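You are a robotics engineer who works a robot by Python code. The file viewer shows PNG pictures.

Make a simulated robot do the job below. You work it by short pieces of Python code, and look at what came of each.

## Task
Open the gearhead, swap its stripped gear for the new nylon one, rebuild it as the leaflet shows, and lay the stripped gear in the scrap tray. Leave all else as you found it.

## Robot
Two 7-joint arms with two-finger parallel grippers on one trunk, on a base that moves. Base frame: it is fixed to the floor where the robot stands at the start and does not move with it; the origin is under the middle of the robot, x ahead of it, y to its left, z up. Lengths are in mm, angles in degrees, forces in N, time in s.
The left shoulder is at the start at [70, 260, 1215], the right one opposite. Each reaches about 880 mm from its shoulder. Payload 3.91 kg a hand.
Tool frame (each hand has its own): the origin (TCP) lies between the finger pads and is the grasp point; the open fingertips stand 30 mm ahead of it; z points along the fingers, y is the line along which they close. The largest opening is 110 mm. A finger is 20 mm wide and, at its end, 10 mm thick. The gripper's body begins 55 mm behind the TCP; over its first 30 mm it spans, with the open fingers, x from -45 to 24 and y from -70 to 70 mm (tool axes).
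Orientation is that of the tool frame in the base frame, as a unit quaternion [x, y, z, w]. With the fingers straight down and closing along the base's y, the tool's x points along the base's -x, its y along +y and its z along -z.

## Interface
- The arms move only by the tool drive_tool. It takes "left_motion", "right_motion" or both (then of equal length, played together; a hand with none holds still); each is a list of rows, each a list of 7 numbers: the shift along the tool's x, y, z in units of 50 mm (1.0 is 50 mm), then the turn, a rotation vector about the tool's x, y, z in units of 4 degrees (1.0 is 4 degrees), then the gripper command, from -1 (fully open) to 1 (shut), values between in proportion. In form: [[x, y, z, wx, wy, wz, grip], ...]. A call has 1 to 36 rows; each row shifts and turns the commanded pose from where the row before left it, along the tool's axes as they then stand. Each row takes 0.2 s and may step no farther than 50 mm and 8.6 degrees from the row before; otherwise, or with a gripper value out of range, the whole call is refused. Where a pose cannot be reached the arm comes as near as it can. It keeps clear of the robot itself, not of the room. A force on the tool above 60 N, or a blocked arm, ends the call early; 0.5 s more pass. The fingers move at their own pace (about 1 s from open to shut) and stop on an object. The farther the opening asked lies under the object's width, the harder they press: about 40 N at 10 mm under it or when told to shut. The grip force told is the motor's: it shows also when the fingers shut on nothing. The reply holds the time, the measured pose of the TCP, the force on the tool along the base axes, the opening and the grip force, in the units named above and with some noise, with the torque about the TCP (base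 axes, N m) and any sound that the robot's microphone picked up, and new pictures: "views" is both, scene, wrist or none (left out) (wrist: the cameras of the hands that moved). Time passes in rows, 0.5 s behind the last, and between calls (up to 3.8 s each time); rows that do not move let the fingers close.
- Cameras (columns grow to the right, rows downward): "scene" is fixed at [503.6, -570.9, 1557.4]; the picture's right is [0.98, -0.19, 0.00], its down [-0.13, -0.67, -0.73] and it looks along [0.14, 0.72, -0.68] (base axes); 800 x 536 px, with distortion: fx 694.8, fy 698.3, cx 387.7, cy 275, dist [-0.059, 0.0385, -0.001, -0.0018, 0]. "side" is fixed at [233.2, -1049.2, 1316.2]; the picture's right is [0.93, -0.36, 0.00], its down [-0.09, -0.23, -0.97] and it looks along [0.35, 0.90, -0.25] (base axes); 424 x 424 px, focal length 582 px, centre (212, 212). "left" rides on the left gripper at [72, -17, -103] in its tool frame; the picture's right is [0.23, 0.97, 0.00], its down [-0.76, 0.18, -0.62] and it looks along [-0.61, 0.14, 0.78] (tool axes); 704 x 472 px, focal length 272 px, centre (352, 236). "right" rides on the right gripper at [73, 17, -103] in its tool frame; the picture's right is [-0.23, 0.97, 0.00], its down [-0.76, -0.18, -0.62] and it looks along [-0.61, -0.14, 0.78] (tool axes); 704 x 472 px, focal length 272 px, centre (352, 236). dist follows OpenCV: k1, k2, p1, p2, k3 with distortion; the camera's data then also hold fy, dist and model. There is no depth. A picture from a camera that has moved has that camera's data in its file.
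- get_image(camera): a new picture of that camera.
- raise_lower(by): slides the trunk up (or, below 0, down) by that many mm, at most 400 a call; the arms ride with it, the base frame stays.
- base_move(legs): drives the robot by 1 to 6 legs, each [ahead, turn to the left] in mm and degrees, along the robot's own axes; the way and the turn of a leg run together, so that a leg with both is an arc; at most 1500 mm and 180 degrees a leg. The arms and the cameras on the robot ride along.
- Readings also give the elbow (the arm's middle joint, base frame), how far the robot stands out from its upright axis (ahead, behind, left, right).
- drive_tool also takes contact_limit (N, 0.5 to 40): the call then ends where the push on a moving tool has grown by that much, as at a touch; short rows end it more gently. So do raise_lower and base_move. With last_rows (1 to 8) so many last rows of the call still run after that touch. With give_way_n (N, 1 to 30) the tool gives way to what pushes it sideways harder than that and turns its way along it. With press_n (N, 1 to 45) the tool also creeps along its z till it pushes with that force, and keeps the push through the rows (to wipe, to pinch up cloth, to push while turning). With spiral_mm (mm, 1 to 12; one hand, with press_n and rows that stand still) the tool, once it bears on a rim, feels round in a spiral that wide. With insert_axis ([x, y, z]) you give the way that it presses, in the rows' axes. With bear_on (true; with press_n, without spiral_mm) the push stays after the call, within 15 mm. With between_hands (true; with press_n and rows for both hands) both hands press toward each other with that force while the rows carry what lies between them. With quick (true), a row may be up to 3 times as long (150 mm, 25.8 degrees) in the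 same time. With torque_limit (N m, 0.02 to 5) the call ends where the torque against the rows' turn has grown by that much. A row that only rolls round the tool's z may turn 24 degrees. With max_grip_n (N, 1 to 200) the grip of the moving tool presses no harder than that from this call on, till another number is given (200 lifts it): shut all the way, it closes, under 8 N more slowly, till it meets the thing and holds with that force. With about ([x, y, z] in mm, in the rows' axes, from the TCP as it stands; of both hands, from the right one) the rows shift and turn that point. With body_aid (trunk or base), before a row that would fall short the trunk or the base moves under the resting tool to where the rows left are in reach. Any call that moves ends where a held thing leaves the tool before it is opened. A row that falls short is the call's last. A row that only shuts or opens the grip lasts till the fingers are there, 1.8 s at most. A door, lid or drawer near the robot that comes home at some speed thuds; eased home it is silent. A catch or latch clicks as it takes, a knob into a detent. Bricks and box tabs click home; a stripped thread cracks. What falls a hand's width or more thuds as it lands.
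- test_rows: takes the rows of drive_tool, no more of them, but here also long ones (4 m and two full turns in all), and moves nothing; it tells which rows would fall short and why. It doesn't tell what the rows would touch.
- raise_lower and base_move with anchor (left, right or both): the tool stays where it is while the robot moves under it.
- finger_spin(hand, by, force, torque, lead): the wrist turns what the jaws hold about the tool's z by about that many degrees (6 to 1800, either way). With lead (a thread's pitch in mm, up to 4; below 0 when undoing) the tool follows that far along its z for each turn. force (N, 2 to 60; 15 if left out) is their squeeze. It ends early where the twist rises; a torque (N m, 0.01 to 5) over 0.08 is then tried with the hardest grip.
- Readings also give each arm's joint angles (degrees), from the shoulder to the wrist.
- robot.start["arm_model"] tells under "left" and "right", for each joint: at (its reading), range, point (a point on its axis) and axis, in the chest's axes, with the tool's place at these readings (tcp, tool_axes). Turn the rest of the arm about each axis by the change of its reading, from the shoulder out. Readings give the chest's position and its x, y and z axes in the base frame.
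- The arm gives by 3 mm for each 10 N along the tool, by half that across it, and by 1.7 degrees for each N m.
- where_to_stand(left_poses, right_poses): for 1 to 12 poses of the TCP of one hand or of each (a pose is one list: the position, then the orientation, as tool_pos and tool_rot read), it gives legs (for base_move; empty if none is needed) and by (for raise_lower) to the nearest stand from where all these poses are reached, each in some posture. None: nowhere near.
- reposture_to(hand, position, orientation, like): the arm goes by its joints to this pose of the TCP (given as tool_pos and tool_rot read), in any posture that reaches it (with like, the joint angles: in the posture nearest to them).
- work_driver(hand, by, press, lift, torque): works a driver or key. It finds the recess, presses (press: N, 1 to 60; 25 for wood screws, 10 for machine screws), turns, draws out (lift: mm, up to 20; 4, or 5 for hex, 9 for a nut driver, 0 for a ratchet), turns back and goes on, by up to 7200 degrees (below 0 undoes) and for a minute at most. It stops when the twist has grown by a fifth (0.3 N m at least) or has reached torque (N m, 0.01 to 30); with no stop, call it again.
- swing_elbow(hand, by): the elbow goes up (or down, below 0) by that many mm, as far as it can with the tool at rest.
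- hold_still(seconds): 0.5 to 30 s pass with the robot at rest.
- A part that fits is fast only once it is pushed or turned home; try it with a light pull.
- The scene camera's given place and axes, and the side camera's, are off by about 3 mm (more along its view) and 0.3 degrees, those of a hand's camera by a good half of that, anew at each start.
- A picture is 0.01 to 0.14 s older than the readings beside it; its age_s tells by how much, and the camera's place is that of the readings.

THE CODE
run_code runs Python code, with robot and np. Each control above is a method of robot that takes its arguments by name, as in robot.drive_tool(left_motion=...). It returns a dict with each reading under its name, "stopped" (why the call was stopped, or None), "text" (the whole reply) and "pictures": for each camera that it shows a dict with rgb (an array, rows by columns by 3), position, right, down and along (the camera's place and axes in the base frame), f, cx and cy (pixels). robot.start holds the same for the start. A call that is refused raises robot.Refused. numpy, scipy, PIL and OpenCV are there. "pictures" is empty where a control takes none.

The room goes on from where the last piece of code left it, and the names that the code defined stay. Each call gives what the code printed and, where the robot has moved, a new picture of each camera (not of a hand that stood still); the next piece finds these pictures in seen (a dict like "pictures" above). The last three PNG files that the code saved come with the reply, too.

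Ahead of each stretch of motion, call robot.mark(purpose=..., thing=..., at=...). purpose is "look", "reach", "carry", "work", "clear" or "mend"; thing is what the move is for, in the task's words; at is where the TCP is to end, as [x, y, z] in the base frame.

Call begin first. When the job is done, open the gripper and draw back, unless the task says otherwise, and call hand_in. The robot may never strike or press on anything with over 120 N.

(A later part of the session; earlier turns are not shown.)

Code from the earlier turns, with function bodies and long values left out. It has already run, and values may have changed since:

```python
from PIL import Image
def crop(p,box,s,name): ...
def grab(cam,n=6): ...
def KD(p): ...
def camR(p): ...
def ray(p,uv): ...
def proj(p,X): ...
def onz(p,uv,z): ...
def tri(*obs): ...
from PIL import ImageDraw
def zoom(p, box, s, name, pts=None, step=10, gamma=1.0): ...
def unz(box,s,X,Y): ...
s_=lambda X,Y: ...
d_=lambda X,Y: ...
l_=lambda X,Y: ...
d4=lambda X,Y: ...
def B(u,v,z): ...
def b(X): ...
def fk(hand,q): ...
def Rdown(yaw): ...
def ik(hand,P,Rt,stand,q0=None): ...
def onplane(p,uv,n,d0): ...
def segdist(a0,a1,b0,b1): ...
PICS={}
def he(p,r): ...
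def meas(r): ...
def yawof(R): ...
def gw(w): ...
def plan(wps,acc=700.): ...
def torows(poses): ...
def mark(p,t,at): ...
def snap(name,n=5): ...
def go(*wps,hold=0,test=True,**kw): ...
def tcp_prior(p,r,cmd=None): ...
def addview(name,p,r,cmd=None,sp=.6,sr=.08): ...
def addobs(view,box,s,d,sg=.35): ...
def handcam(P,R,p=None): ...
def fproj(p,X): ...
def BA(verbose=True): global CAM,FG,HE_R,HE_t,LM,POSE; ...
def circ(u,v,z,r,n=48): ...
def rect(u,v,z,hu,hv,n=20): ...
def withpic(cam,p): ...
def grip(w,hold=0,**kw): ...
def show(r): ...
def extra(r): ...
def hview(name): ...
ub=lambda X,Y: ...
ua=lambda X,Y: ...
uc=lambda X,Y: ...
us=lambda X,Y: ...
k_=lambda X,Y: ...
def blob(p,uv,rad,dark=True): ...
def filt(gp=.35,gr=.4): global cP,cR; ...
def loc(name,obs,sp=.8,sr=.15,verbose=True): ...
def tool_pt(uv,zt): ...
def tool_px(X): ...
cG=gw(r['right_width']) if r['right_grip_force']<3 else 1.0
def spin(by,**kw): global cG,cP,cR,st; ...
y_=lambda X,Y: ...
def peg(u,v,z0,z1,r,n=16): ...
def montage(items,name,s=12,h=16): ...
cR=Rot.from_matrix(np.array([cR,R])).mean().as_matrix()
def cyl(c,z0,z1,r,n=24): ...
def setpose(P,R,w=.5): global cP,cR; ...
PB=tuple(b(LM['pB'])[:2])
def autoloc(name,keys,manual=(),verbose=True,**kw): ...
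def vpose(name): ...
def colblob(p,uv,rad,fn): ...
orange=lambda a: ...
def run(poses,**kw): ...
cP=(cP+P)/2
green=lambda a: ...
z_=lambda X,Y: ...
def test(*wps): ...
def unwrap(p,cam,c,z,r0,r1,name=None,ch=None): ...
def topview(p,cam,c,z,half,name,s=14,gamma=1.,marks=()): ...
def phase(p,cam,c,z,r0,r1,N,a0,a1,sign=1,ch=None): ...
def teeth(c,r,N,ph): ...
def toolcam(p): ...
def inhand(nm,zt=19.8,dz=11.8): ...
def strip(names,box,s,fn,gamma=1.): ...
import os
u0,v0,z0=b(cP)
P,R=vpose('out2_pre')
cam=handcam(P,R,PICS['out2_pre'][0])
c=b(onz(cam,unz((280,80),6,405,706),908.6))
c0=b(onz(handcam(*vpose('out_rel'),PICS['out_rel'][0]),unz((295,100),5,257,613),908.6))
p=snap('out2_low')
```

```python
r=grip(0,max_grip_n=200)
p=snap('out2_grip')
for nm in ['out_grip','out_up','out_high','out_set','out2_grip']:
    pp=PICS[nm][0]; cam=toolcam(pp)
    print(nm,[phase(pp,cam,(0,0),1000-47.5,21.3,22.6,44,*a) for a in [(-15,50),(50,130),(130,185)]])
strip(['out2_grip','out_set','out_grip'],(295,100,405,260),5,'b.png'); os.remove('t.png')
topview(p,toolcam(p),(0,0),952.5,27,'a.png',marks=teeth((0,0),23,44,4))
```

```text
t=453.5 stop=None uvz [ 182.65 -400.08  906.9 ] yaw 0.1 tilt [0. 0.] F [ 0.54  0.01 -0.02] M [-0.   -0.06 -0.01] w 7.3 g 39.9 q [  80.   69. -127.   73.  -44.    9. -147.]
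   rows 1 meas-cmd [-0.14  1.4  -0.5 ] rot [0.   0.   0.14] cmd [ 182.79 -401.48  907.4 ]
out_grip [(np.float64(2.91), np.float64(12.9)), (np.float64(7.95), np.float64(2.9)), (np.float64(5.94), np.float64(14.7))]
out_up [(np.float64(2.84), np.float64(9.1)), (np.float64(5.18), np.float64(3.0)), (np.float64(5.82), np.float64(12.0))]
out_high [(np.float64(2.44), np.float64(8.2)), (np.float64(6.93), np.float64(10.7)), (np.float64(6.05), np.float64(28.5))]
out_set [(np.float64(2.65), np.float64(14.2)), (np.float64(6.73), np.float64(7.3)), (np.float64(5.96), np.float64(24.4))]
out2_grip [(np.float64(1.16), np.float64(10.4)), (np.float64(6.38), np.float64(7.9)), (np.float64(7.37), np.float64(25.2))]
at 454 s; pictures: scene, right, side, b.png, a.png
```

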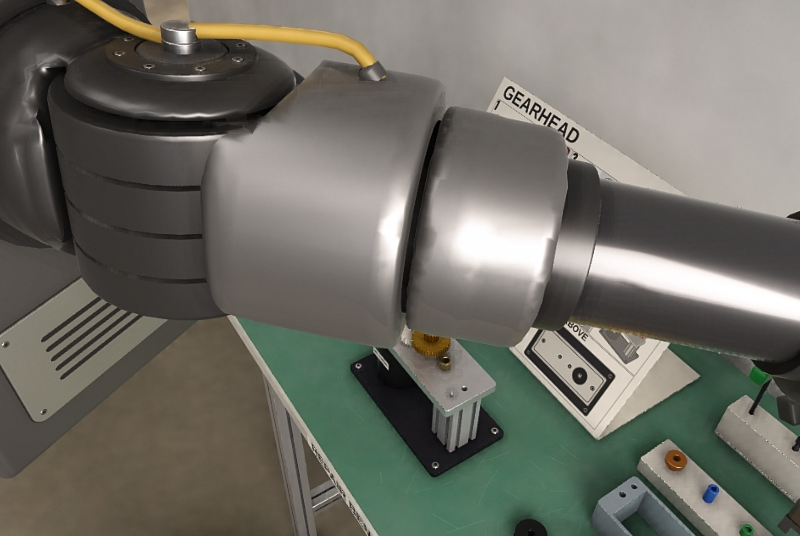

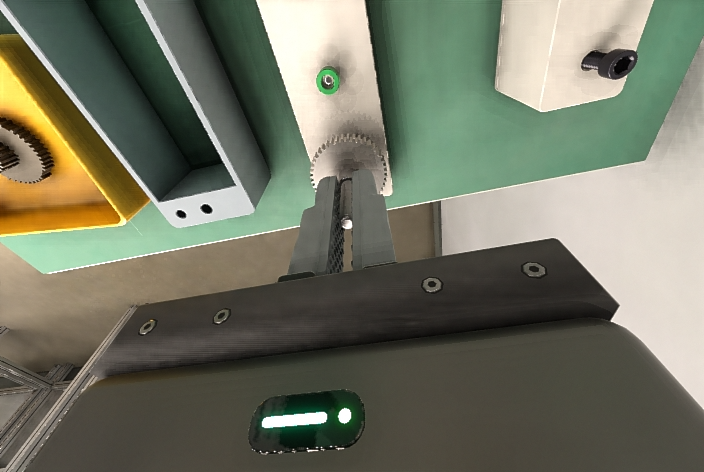

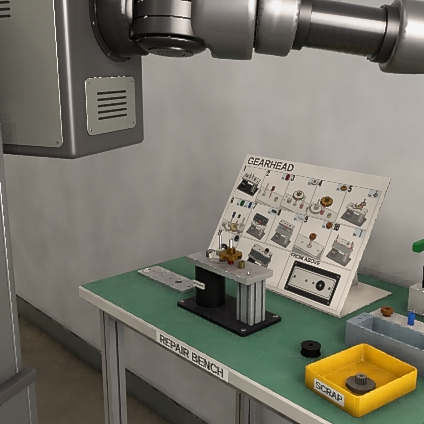

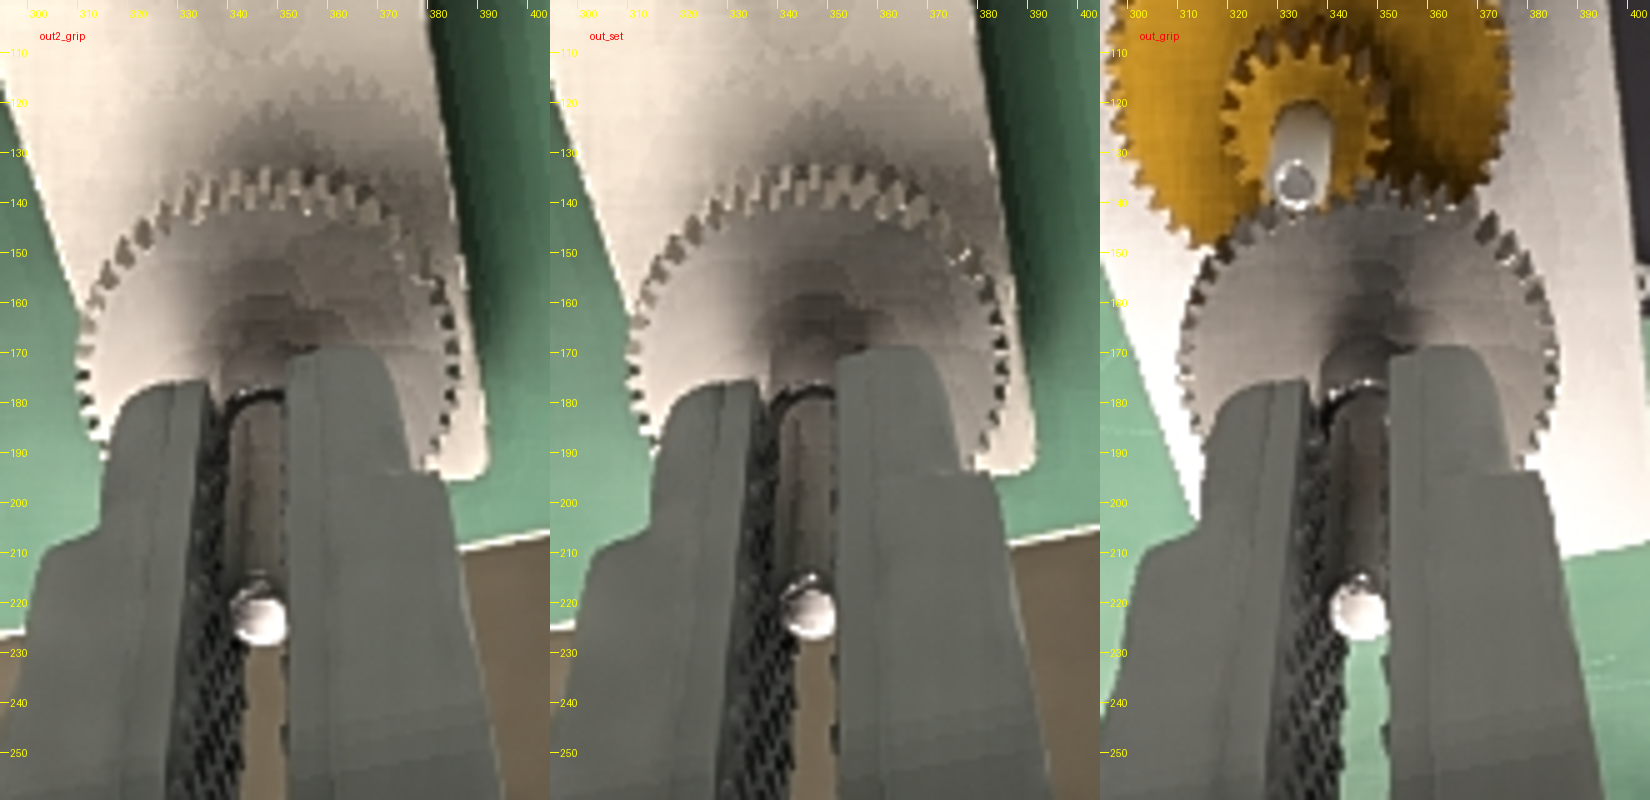

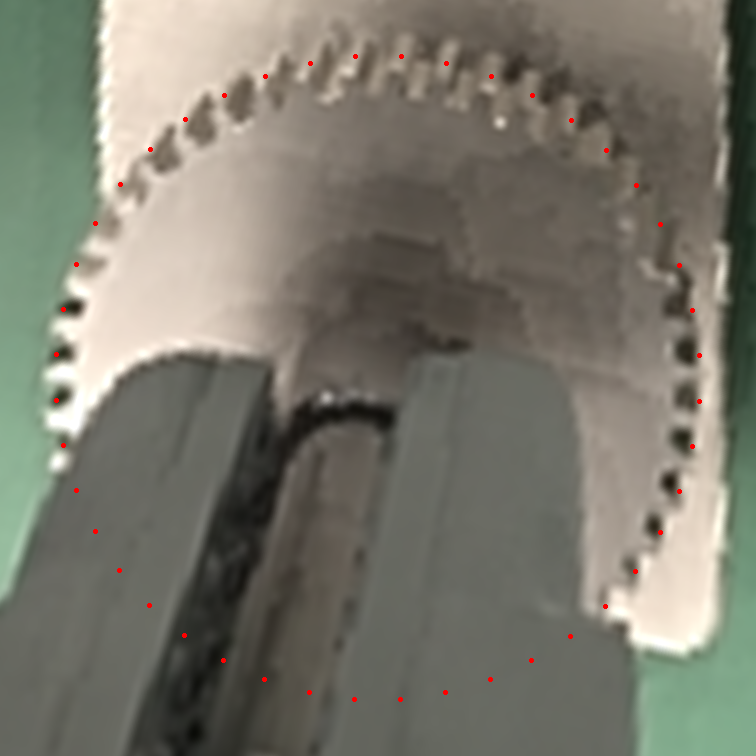

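```python
u0,v0,z0=b(cP); OT=np.array([-.7,-37.45]); YO=1.35
mark('carry','output gear',(OT[0],OT[1],1006))
r=go(dict(p=(u0,v0,z0+24),keep=True,v=50),dict(p=(u0,v0,1030),r=55),dict(p=(OT[0],OT[1],1090),yaw=YO,r=28),dict(p=(OT[0],OT[1],1043),yaw=YO,v=90),dict(p=(OT[0],OT[1],1032),yaw=YO,v=20),hold=1)
p=snap('out2_pin')
P,R,cam=loc('out2_pin',[]) if False else (*vpose('out2_pin'),handcam(*vpose('out2_pin'),p))
zoom(p,(270,0,430,240),5,'a.png',pts=np.vstack([fproj(cam,LM[k]) for k in ['pA','pB','motor','b3']]))
s=grab('side',3); zoom(s,(200,205,285,285),11,'b.png')
```

```text
t=457.8 stop=None uvz [  -1.43  -40.01 1031.3 ] yaw 1.4 tilt [-0.09 -0.07] F [ 0.91  0.4  -1.9 ] M [ 0.02 -0.04  0.  ] w 7.3 g 40.3 q [  93.   36. -116.  131.  -70.  -14.  -65.]
   rows 21 meas-cmd [-0.73 -2.56 -0.7 ] rot [-0.07  0.09  0.1 ] cmd [  -0.7   -37.45 1032.  ]
at 458 s; pictures: scene, right, side, a.png, b.png
```

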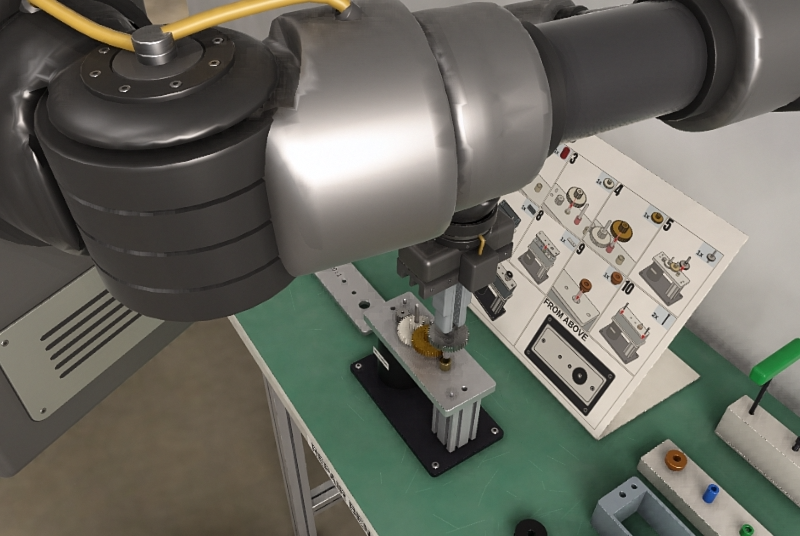

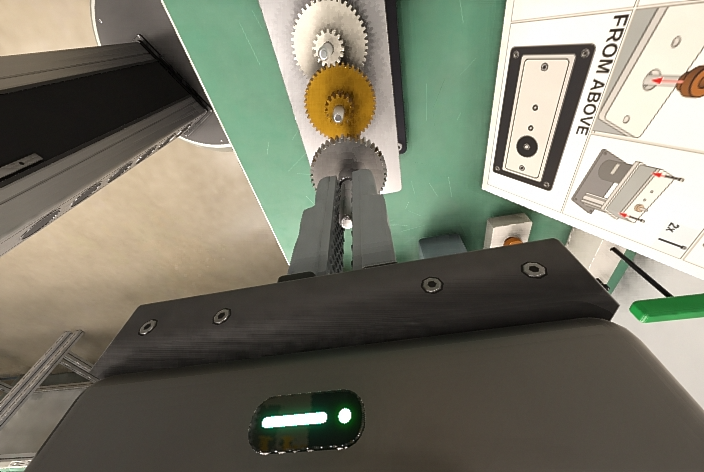

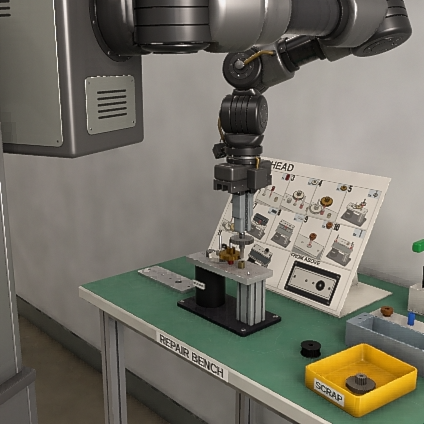

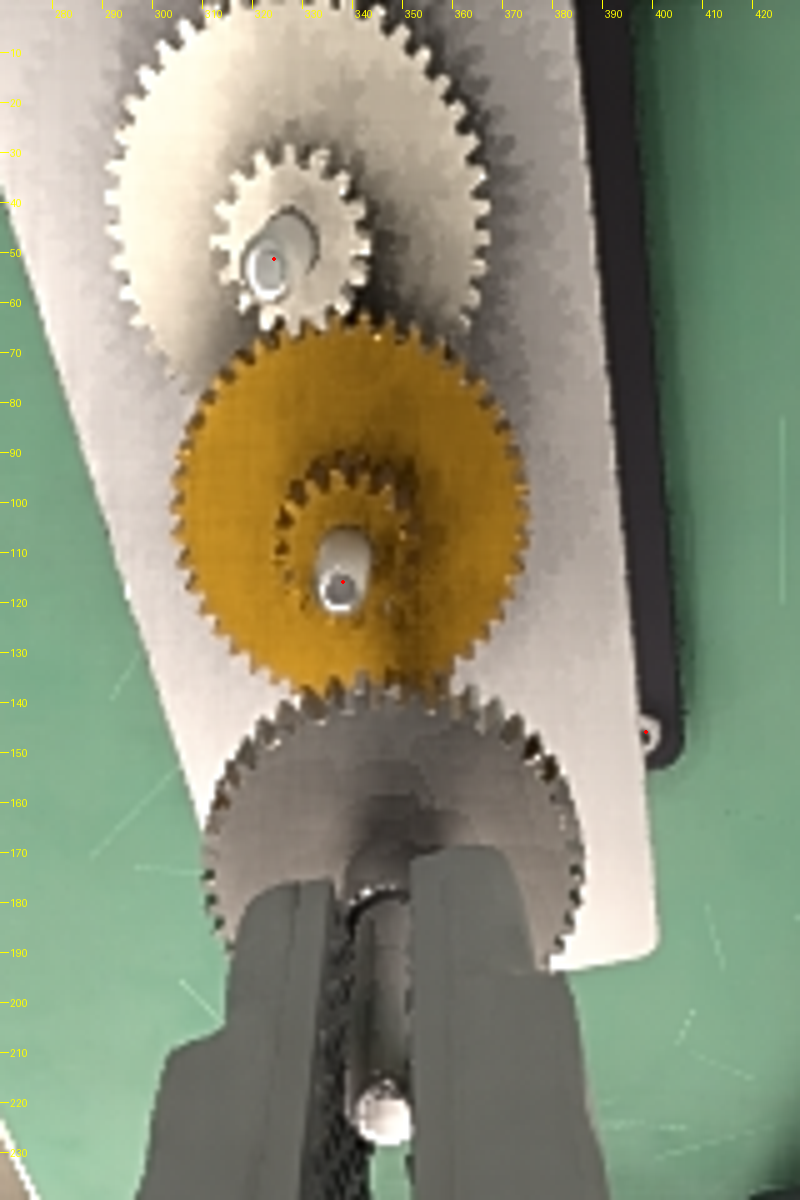

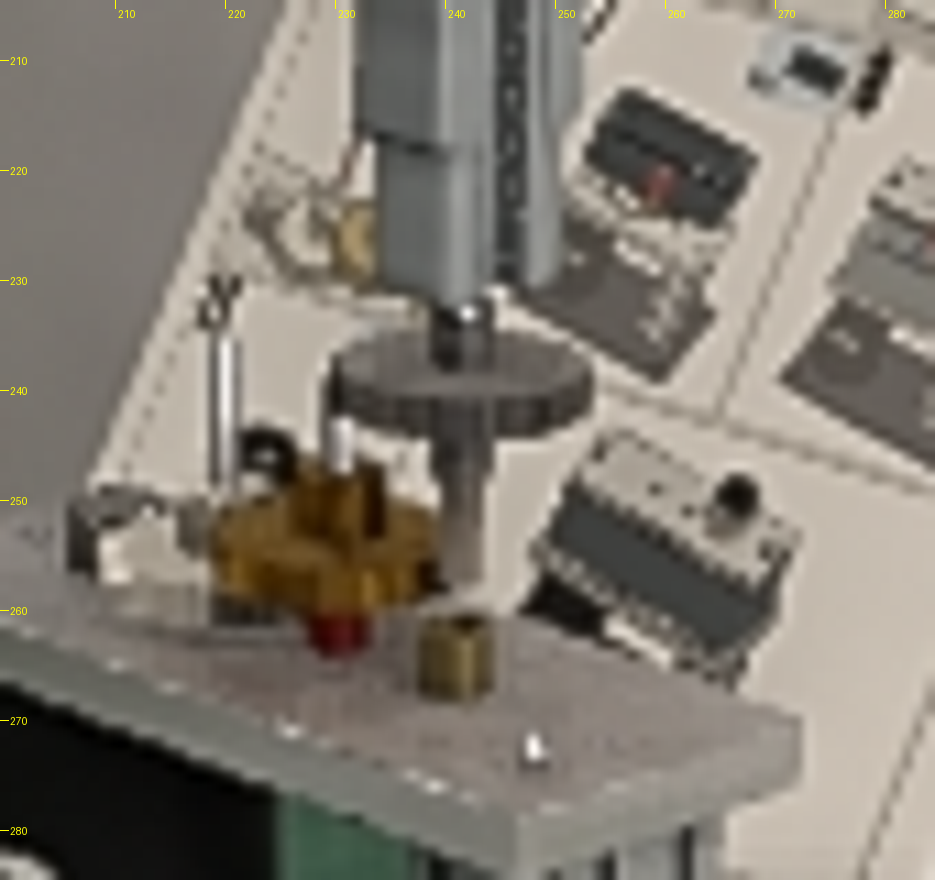

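```python
bx4=(270,0)
P,R,cam=autoloc('out2_pin',[],[('pA',unz(bx4,5,266,269),.3),('pB',unz(bx4,5,339,588),.3),('b3',unz(bx4,5,645,735),.4)])
print('pinion',[phase(PICS['out2_pin'][0],cam,PB,960.8,7.3,8.7,16,*a) for a in [(0,180),(-30,60),(120,210)]])
setpose(cP+.85*(P-cP),R)
r=go(dict(p=(OT[0],OT[1],1027.5),yaw=YO,v=10),contact_limit=3)
p=snap('out2_pin2')
P,R=vpose('out2_pin2'); cam=handcam(P,R,p)
zoom(p,(270,0,430,240),5,'a.png',pts=np.vstack([fproj(cam,LM[k]) for k in ['pA','pB','motor','b3']]))
s=grab('side',3); zoom(s,(200,205,285,285),11,'b.png')
```

```text
loc [  -0.88  -39.37 1031.85] yaw 1.36 tilt [-0.18 -0.01] prior [  -1.57  -39.92 1031.74] res [ 0.9 -0.7 -0.8  0.7 -0.4 -0.2]
pinion [(np.float64(17.17), np.float64(8.9)), (np.float64(15.27), np.float64(5.6)), (np.float64(22.22), np.float64(6.8))]
t=458.7 stop=None uvz [   0.1   -36.64 1027.7 ] yaw 1.4 tilt [-0.09 -0.07] F [-0.07 -0.19 -2.  ] M [ 0.03 -0.01 -0.02] w 7.3 g 40.4 q [  92.   35. -116.  131.  -69.  -14.  -66.]
   rows 3 meas-cmd [0.8  0.81 0.2 ] rot [-0.07  0.09  0.1 ] cmd [  -0.7   -37.45 1027.5 ]
at 459 s; pictures: scene, right, side, a.png, b.png
```

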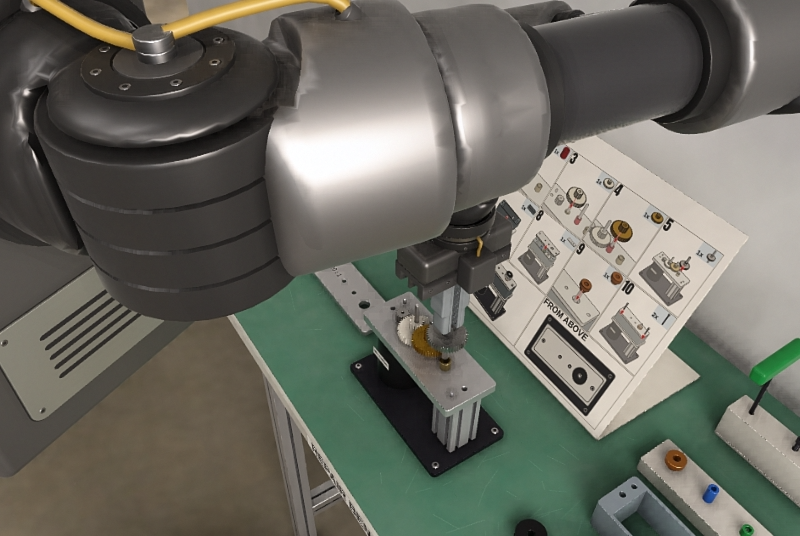

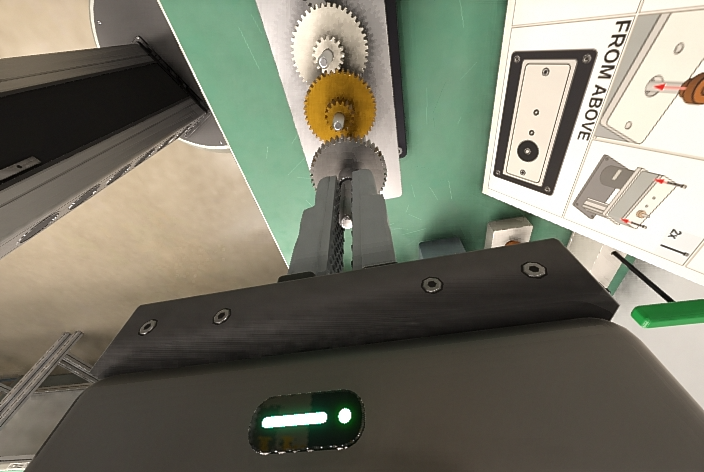

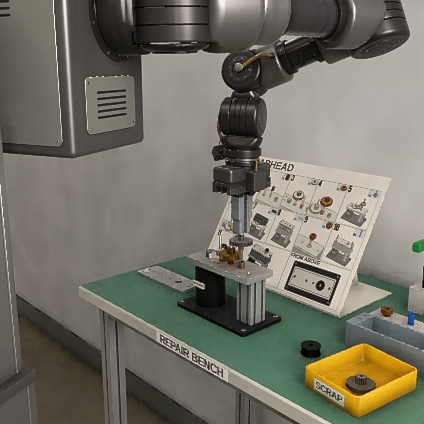

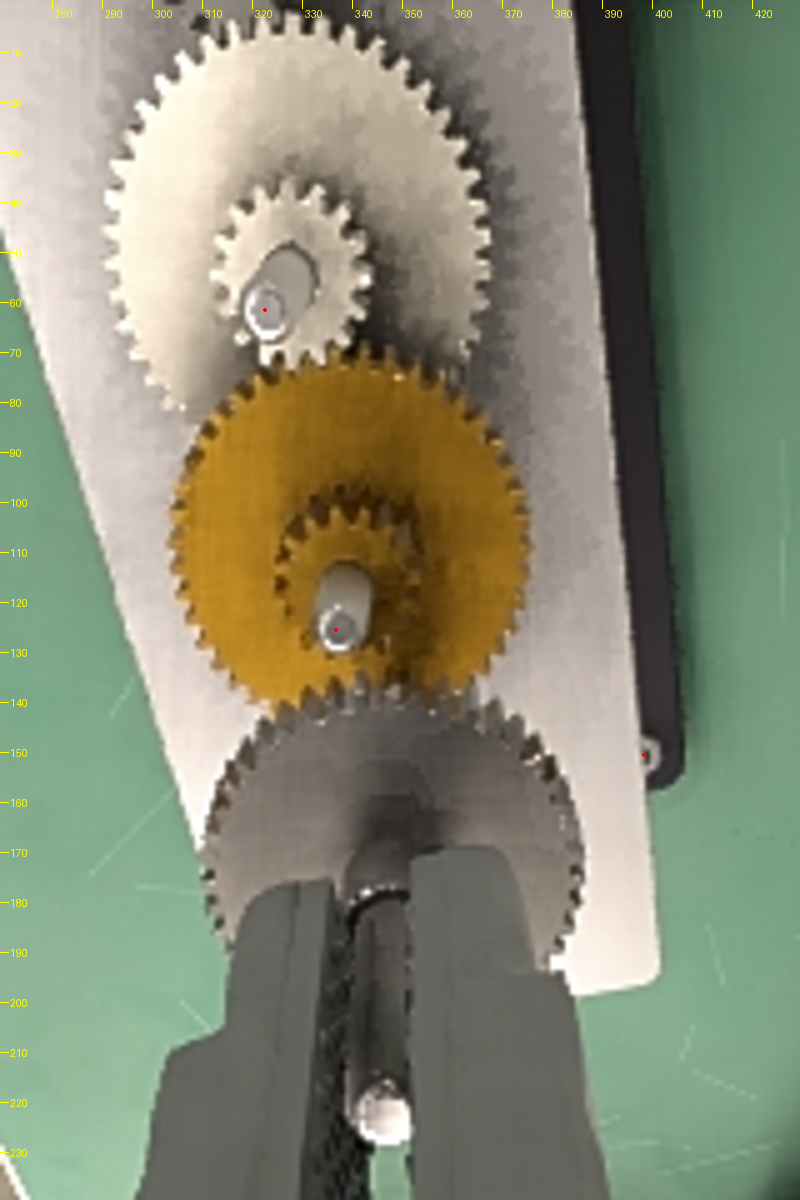

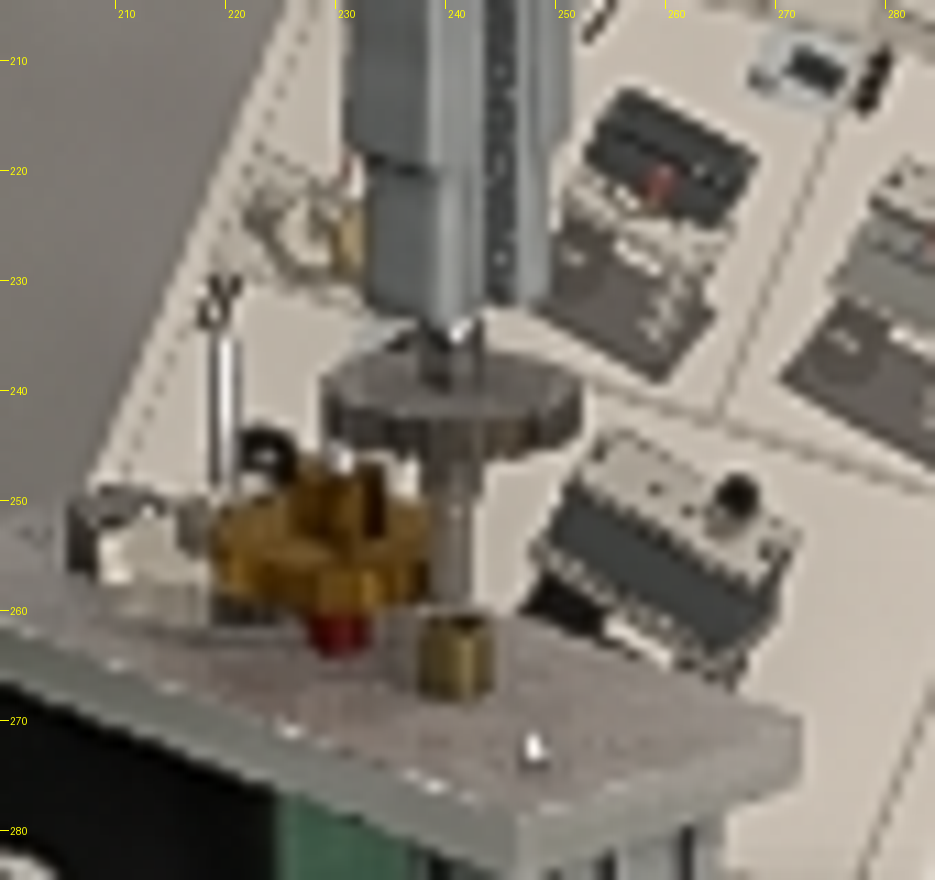

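```python
P,R,cam=autoloc('out2_pin2',[],[('pA',unz(bx4,5,266,309),.3),('pB',unz(bx4,5,338,628),.3),('b3',unz(bx4,5,644,755),.4)])
setpose(cP+.65*(P-cP),R)
r=go(dict(p=(OT[0],OT[1],1026.5),yaw=YO,v=5),dict(p=(OT[0],OT[1],1022),yaw=YO,v=10),dict(p=(OT[0],OT[1],1002),yaw=YO,v=13),contact_limit=7)
p=snap('out2_set')
P,R=vpose('out2_set'); cam=handcam(P,R,p)
zoom(p,(270,0,430,240),5,'a.png',pts=np.vstack([fproj(cam,LM[k]) for k in ['pA','pB','motor','b3']]))
s=grab('side',3); zoom(s,(200,205,285,285),11,'b.png')
```

```text
loc [  -0.36  -36.54 1027.55] yaw 1.44 tilt [-0.11 -0.01] prior [  -0.17  -36.42 1027.5 ] res [ 0.3 -0.1 -0.4  0.2  0.1 -0.3]
t=460.3 stop=stopped in row 5 (right hand): the force on the tool changed by as much as was asked; the commanded pose now lies on the row's line, as far along as the tool got uvz [  -0.31  -36.59 1024.6 ] yaw 1.4 tilt [-0.09 -0.07] F [-0.66  0.79 -0.4 ] M [ 0.01 -0.   -0.01] w 7.3 g 39.8 q [  92.   35. -116.  130.  -69.  -15.  -66.]
   rows 12 meas-cmd [ 0.39  0.86 22.6 ] rot [-0.07  0.09  0.1 ] cmd [  -0.7   -37.45 1024.6 ]
   TEXT ["stopped in row 5 (right hand): the force on the tool changed by as much as was asked; the commanded pose now lies on the row's line, as far along as the tool got"]
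at 460 s; pictures: scene, right, side, a.png, b.png
```

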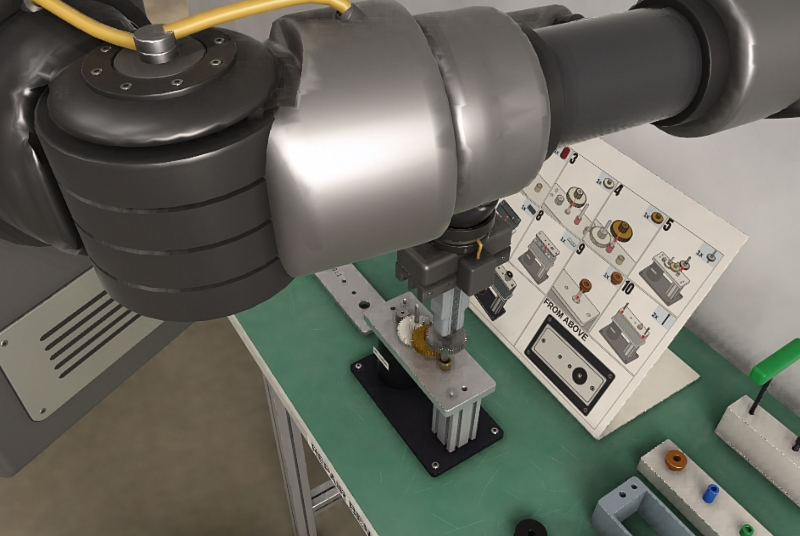

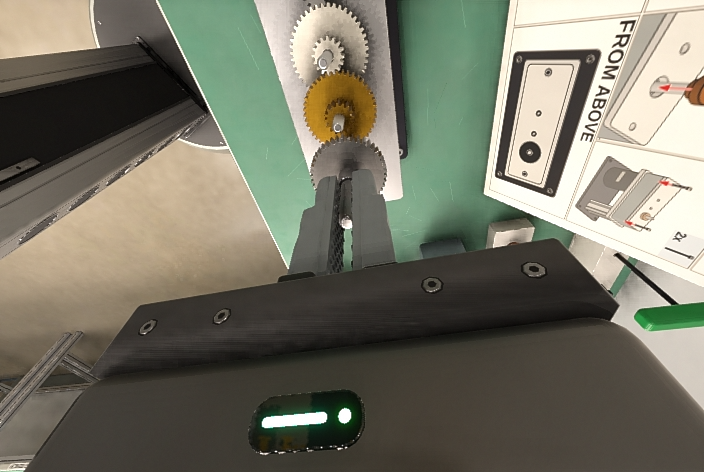

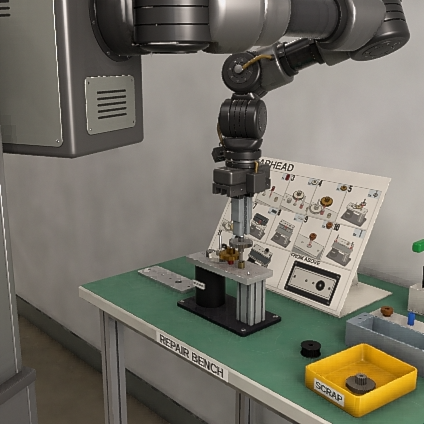

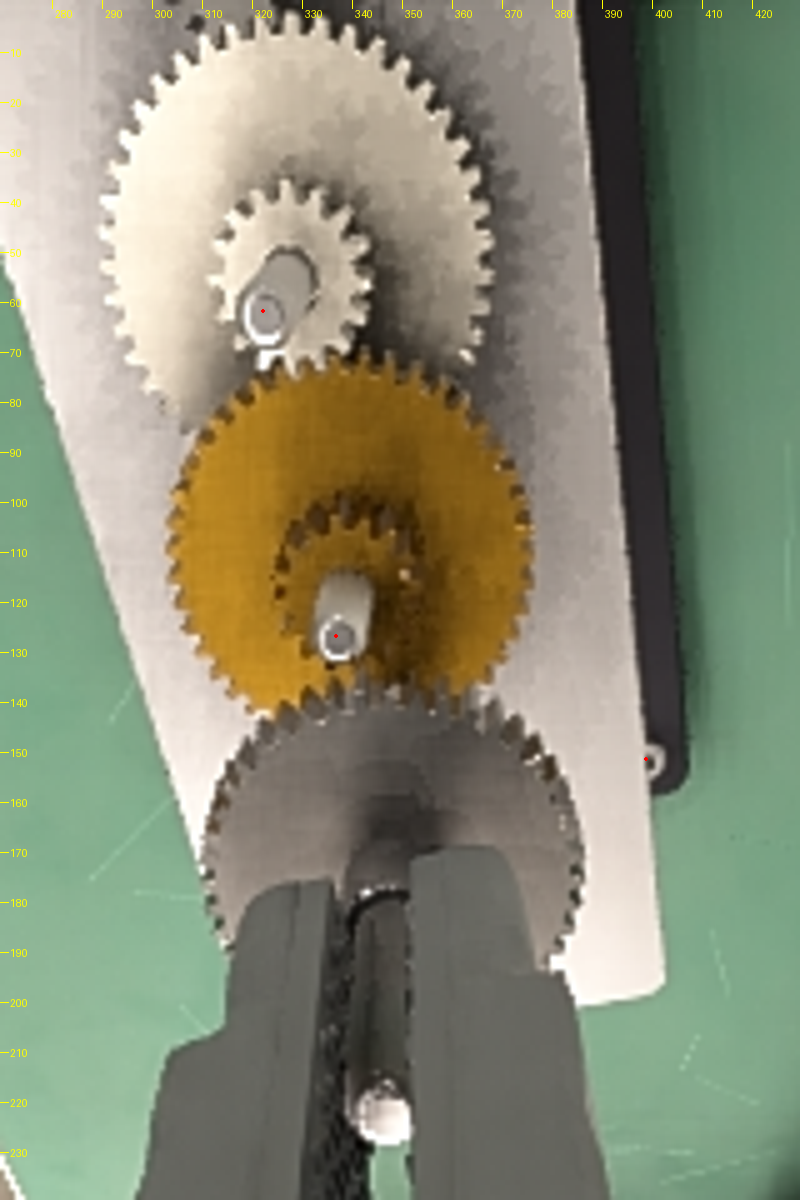

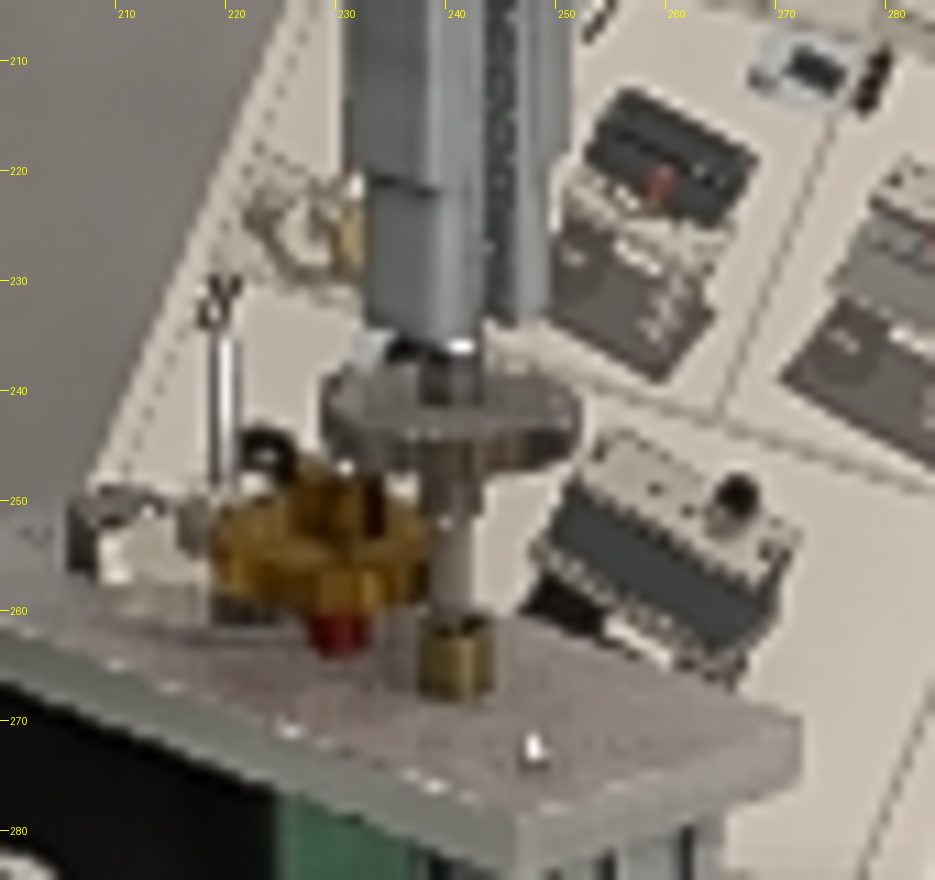

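```python
P,R,cam=autoloc('out2_set',[],[('pA',unz(bx4,5,264,314),.3),('pB',unz(bx4,5,338,638),.3),('b3',unz(bx4,5,648,761),.4)])
setpose(P,R); z0=b(cP)[2]
r=go(dict(p=(OT[0],OT[1]-.05,z0+.2),yaw=YO,v=4),dict(p=(OT[0],OT[1]-.05,1021),yaw=YO,v=9),dict(p=(OT[0],OT[1]-.05,1002),yaw=YO,v=13),contact_limit=7)
p=snap('out2_set')
P,R=vpose('out2_set'); cam=handcam(P,R,p)
zoom(p,(270,0,430,240),5,'a.png',pts=np.vstack([fproj(cam,LM[k]) for k in ['pA','pB','motor','b3']]))
s=grab('side',3); zoom(s,(200,205,285,285),11,'b.png')
```

```text
loc [  -0.46  -36.49 1024.23] yaw 1.40 tilt [-0.16  0.01] prior [  -0.34  -36.68 1024.4 ] res [ 0.5 -0.1 -0.5  0.2 -0.2 -0.3]
t=461.7 stop=stopped in row 5 (right hand): the force on the tool changed by as much as was asked; the commanded pose now lies on the row's line, as far along as the tool got uvz [  -0.55  -36.92 1024.9 ] yaw 1.5 tilt [0.09 0.07] F [ 1.05 -0.62  0.2 ] M [-0.11 -0.    0.01] w 7.3 g 39.8 q [  92.   35. -116.  131.  -70.  -15.  -65.]
   rows 11 meas-cmd [ 0.15  0.58 22.9 ] rot [ 0.07 -0.09  0.19] cmd [  -0.59  -37.02 1024.34]
   TEXT ["stopped in row 5 (right hand): the force on the tool changed by as much as was asked; the commanded pose now lies on the row's line, as far along as the tool got"]
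at 462 s; pictures: scene, side, a.png, b.png
```

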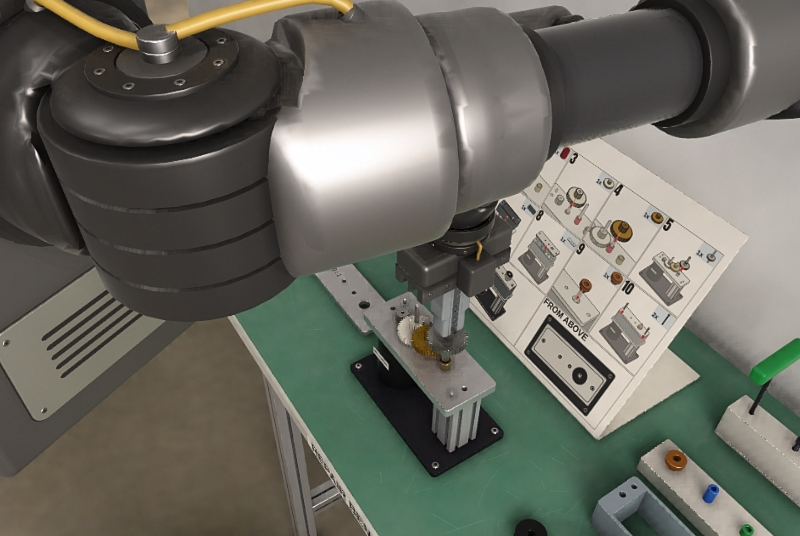

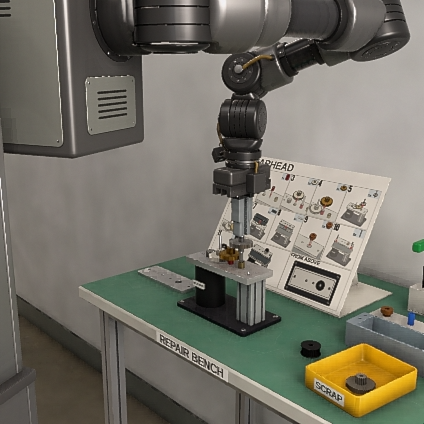

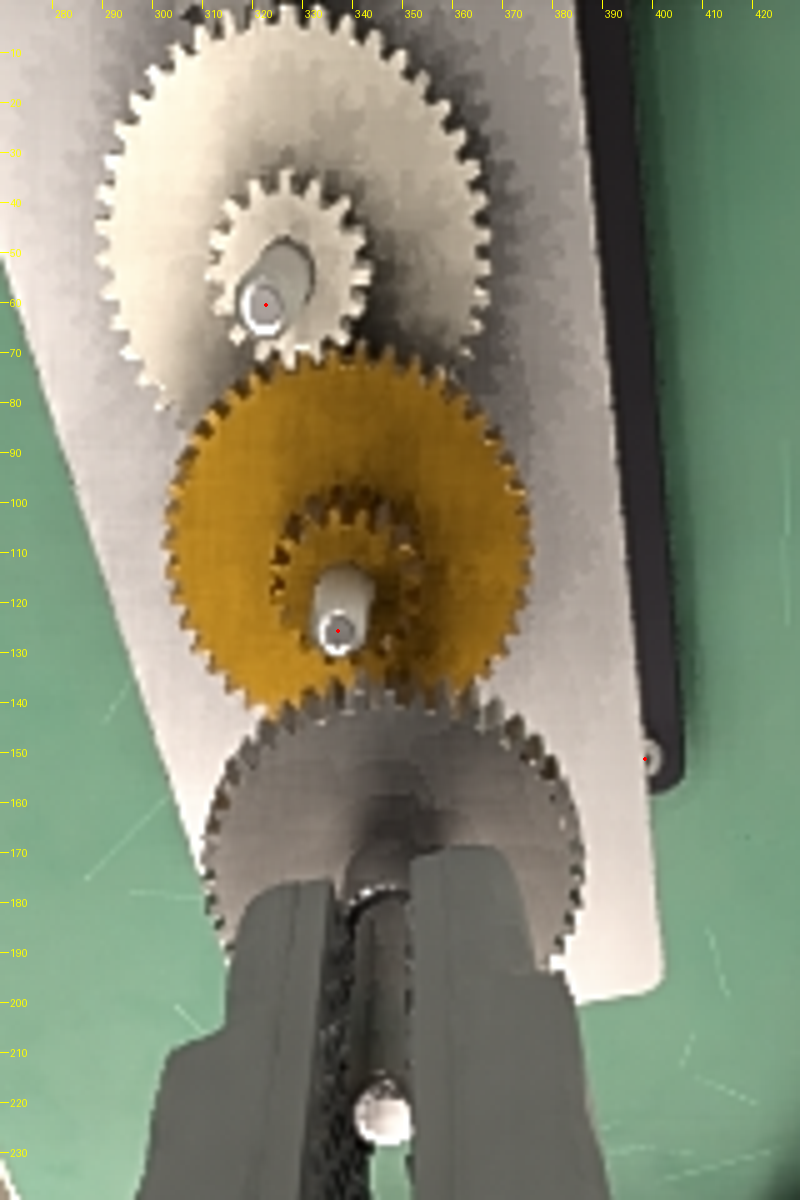

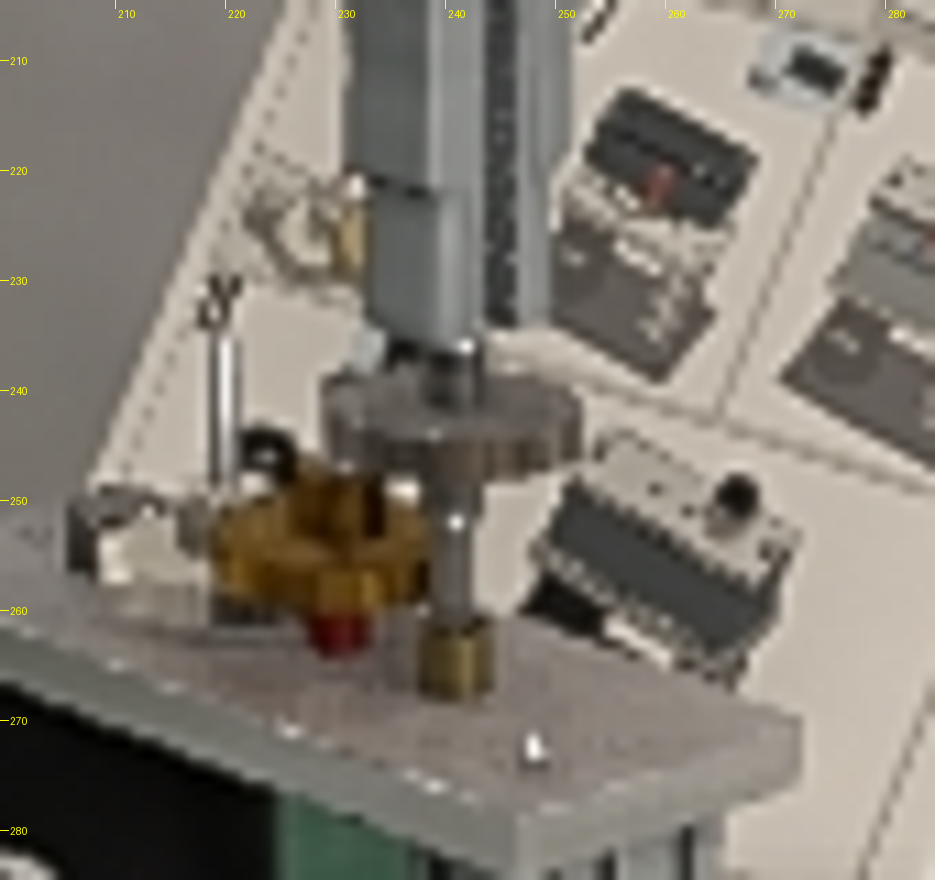

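```python
mark('work','output gear',(OT[0],OT[1],1006))
r=run([(cP,cR,cG)]*2,press_n=6,spiral_mm=2,resync=True)
print(r['text'][:600])
p=snap('out2_set')
P,R=vpose('out2_set'); cam=handcam(P,R,p)
zoom(p,(270,0,430,240),5,'a.png',pts=np.vstack([fproj(cam,LM[k]) for k in ['pA','pB','motor','b3']]))
s=grab('side',3); zoom(s,(200,205,285,285),11,'b.png')
```

```text
t=467.1 stop=stopped in row 2 (right hand): it sank and bears again, or is held from two sides; the commanded pose is now the measured one uvz [  -0.55  -40.79 1004.6 ] yaw 1.4 tilt [0.24 1.85] F [ 0.12 -0.66  1.77] M [-0.04  0.04 -0.02] w 7.3 g 40.2 q [  88.   37. -116.  129.  -67.  -19.  -69.]
   rows 2 meas-cmd [  0.03  -3.76 -19.74] rot [ 1.85 -0.27  0.03] cmd [  -0.55  -40.79 1004.6 ]
   TEXT ['the right tool went since the first touch: [2.5, -2.3, -19.9]', 'stopped in row 2 (right hand): it sank and bears again, or is held from two sides; the commanded pose is now the measured one']
clock: 467.1
left_tool_pos: [509.4, 377.2, 1273.4]
left_tool_rot: [-0.384, 0.923, -0.001, 0.0]
left_force: [-0.5, 0.0, -0.5]
left_mean force: [-0.08, 0.06, 0.0]
left_moment: [0.02, 0.01, 0.0]
left_width: 109.9
left_grip_force: 0.0
left_joint angles: [117.4, 18.2, -109.8, 81.1, -83.8, 27.3, 149.9]
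left_elbow: [267.2, 361.7, 1537.5]
right_tool_pos: [669.3, -74.7, 1004.6]
right_tool_rot: [0.554, 0.832, 0.011, -0.012]
right_force: [0.0, -1.0, -0.3]
right_mean force: [0.35, -0.57, 1.77]
right_moment: [-0.05, 0.02, -0.02]
right_width: 7.3
right_grip_force: 40.2
right_joint angles: [88.2, 37.3, -116.
at 467 s; pictures: scene, right, side, a.png, b.png
```

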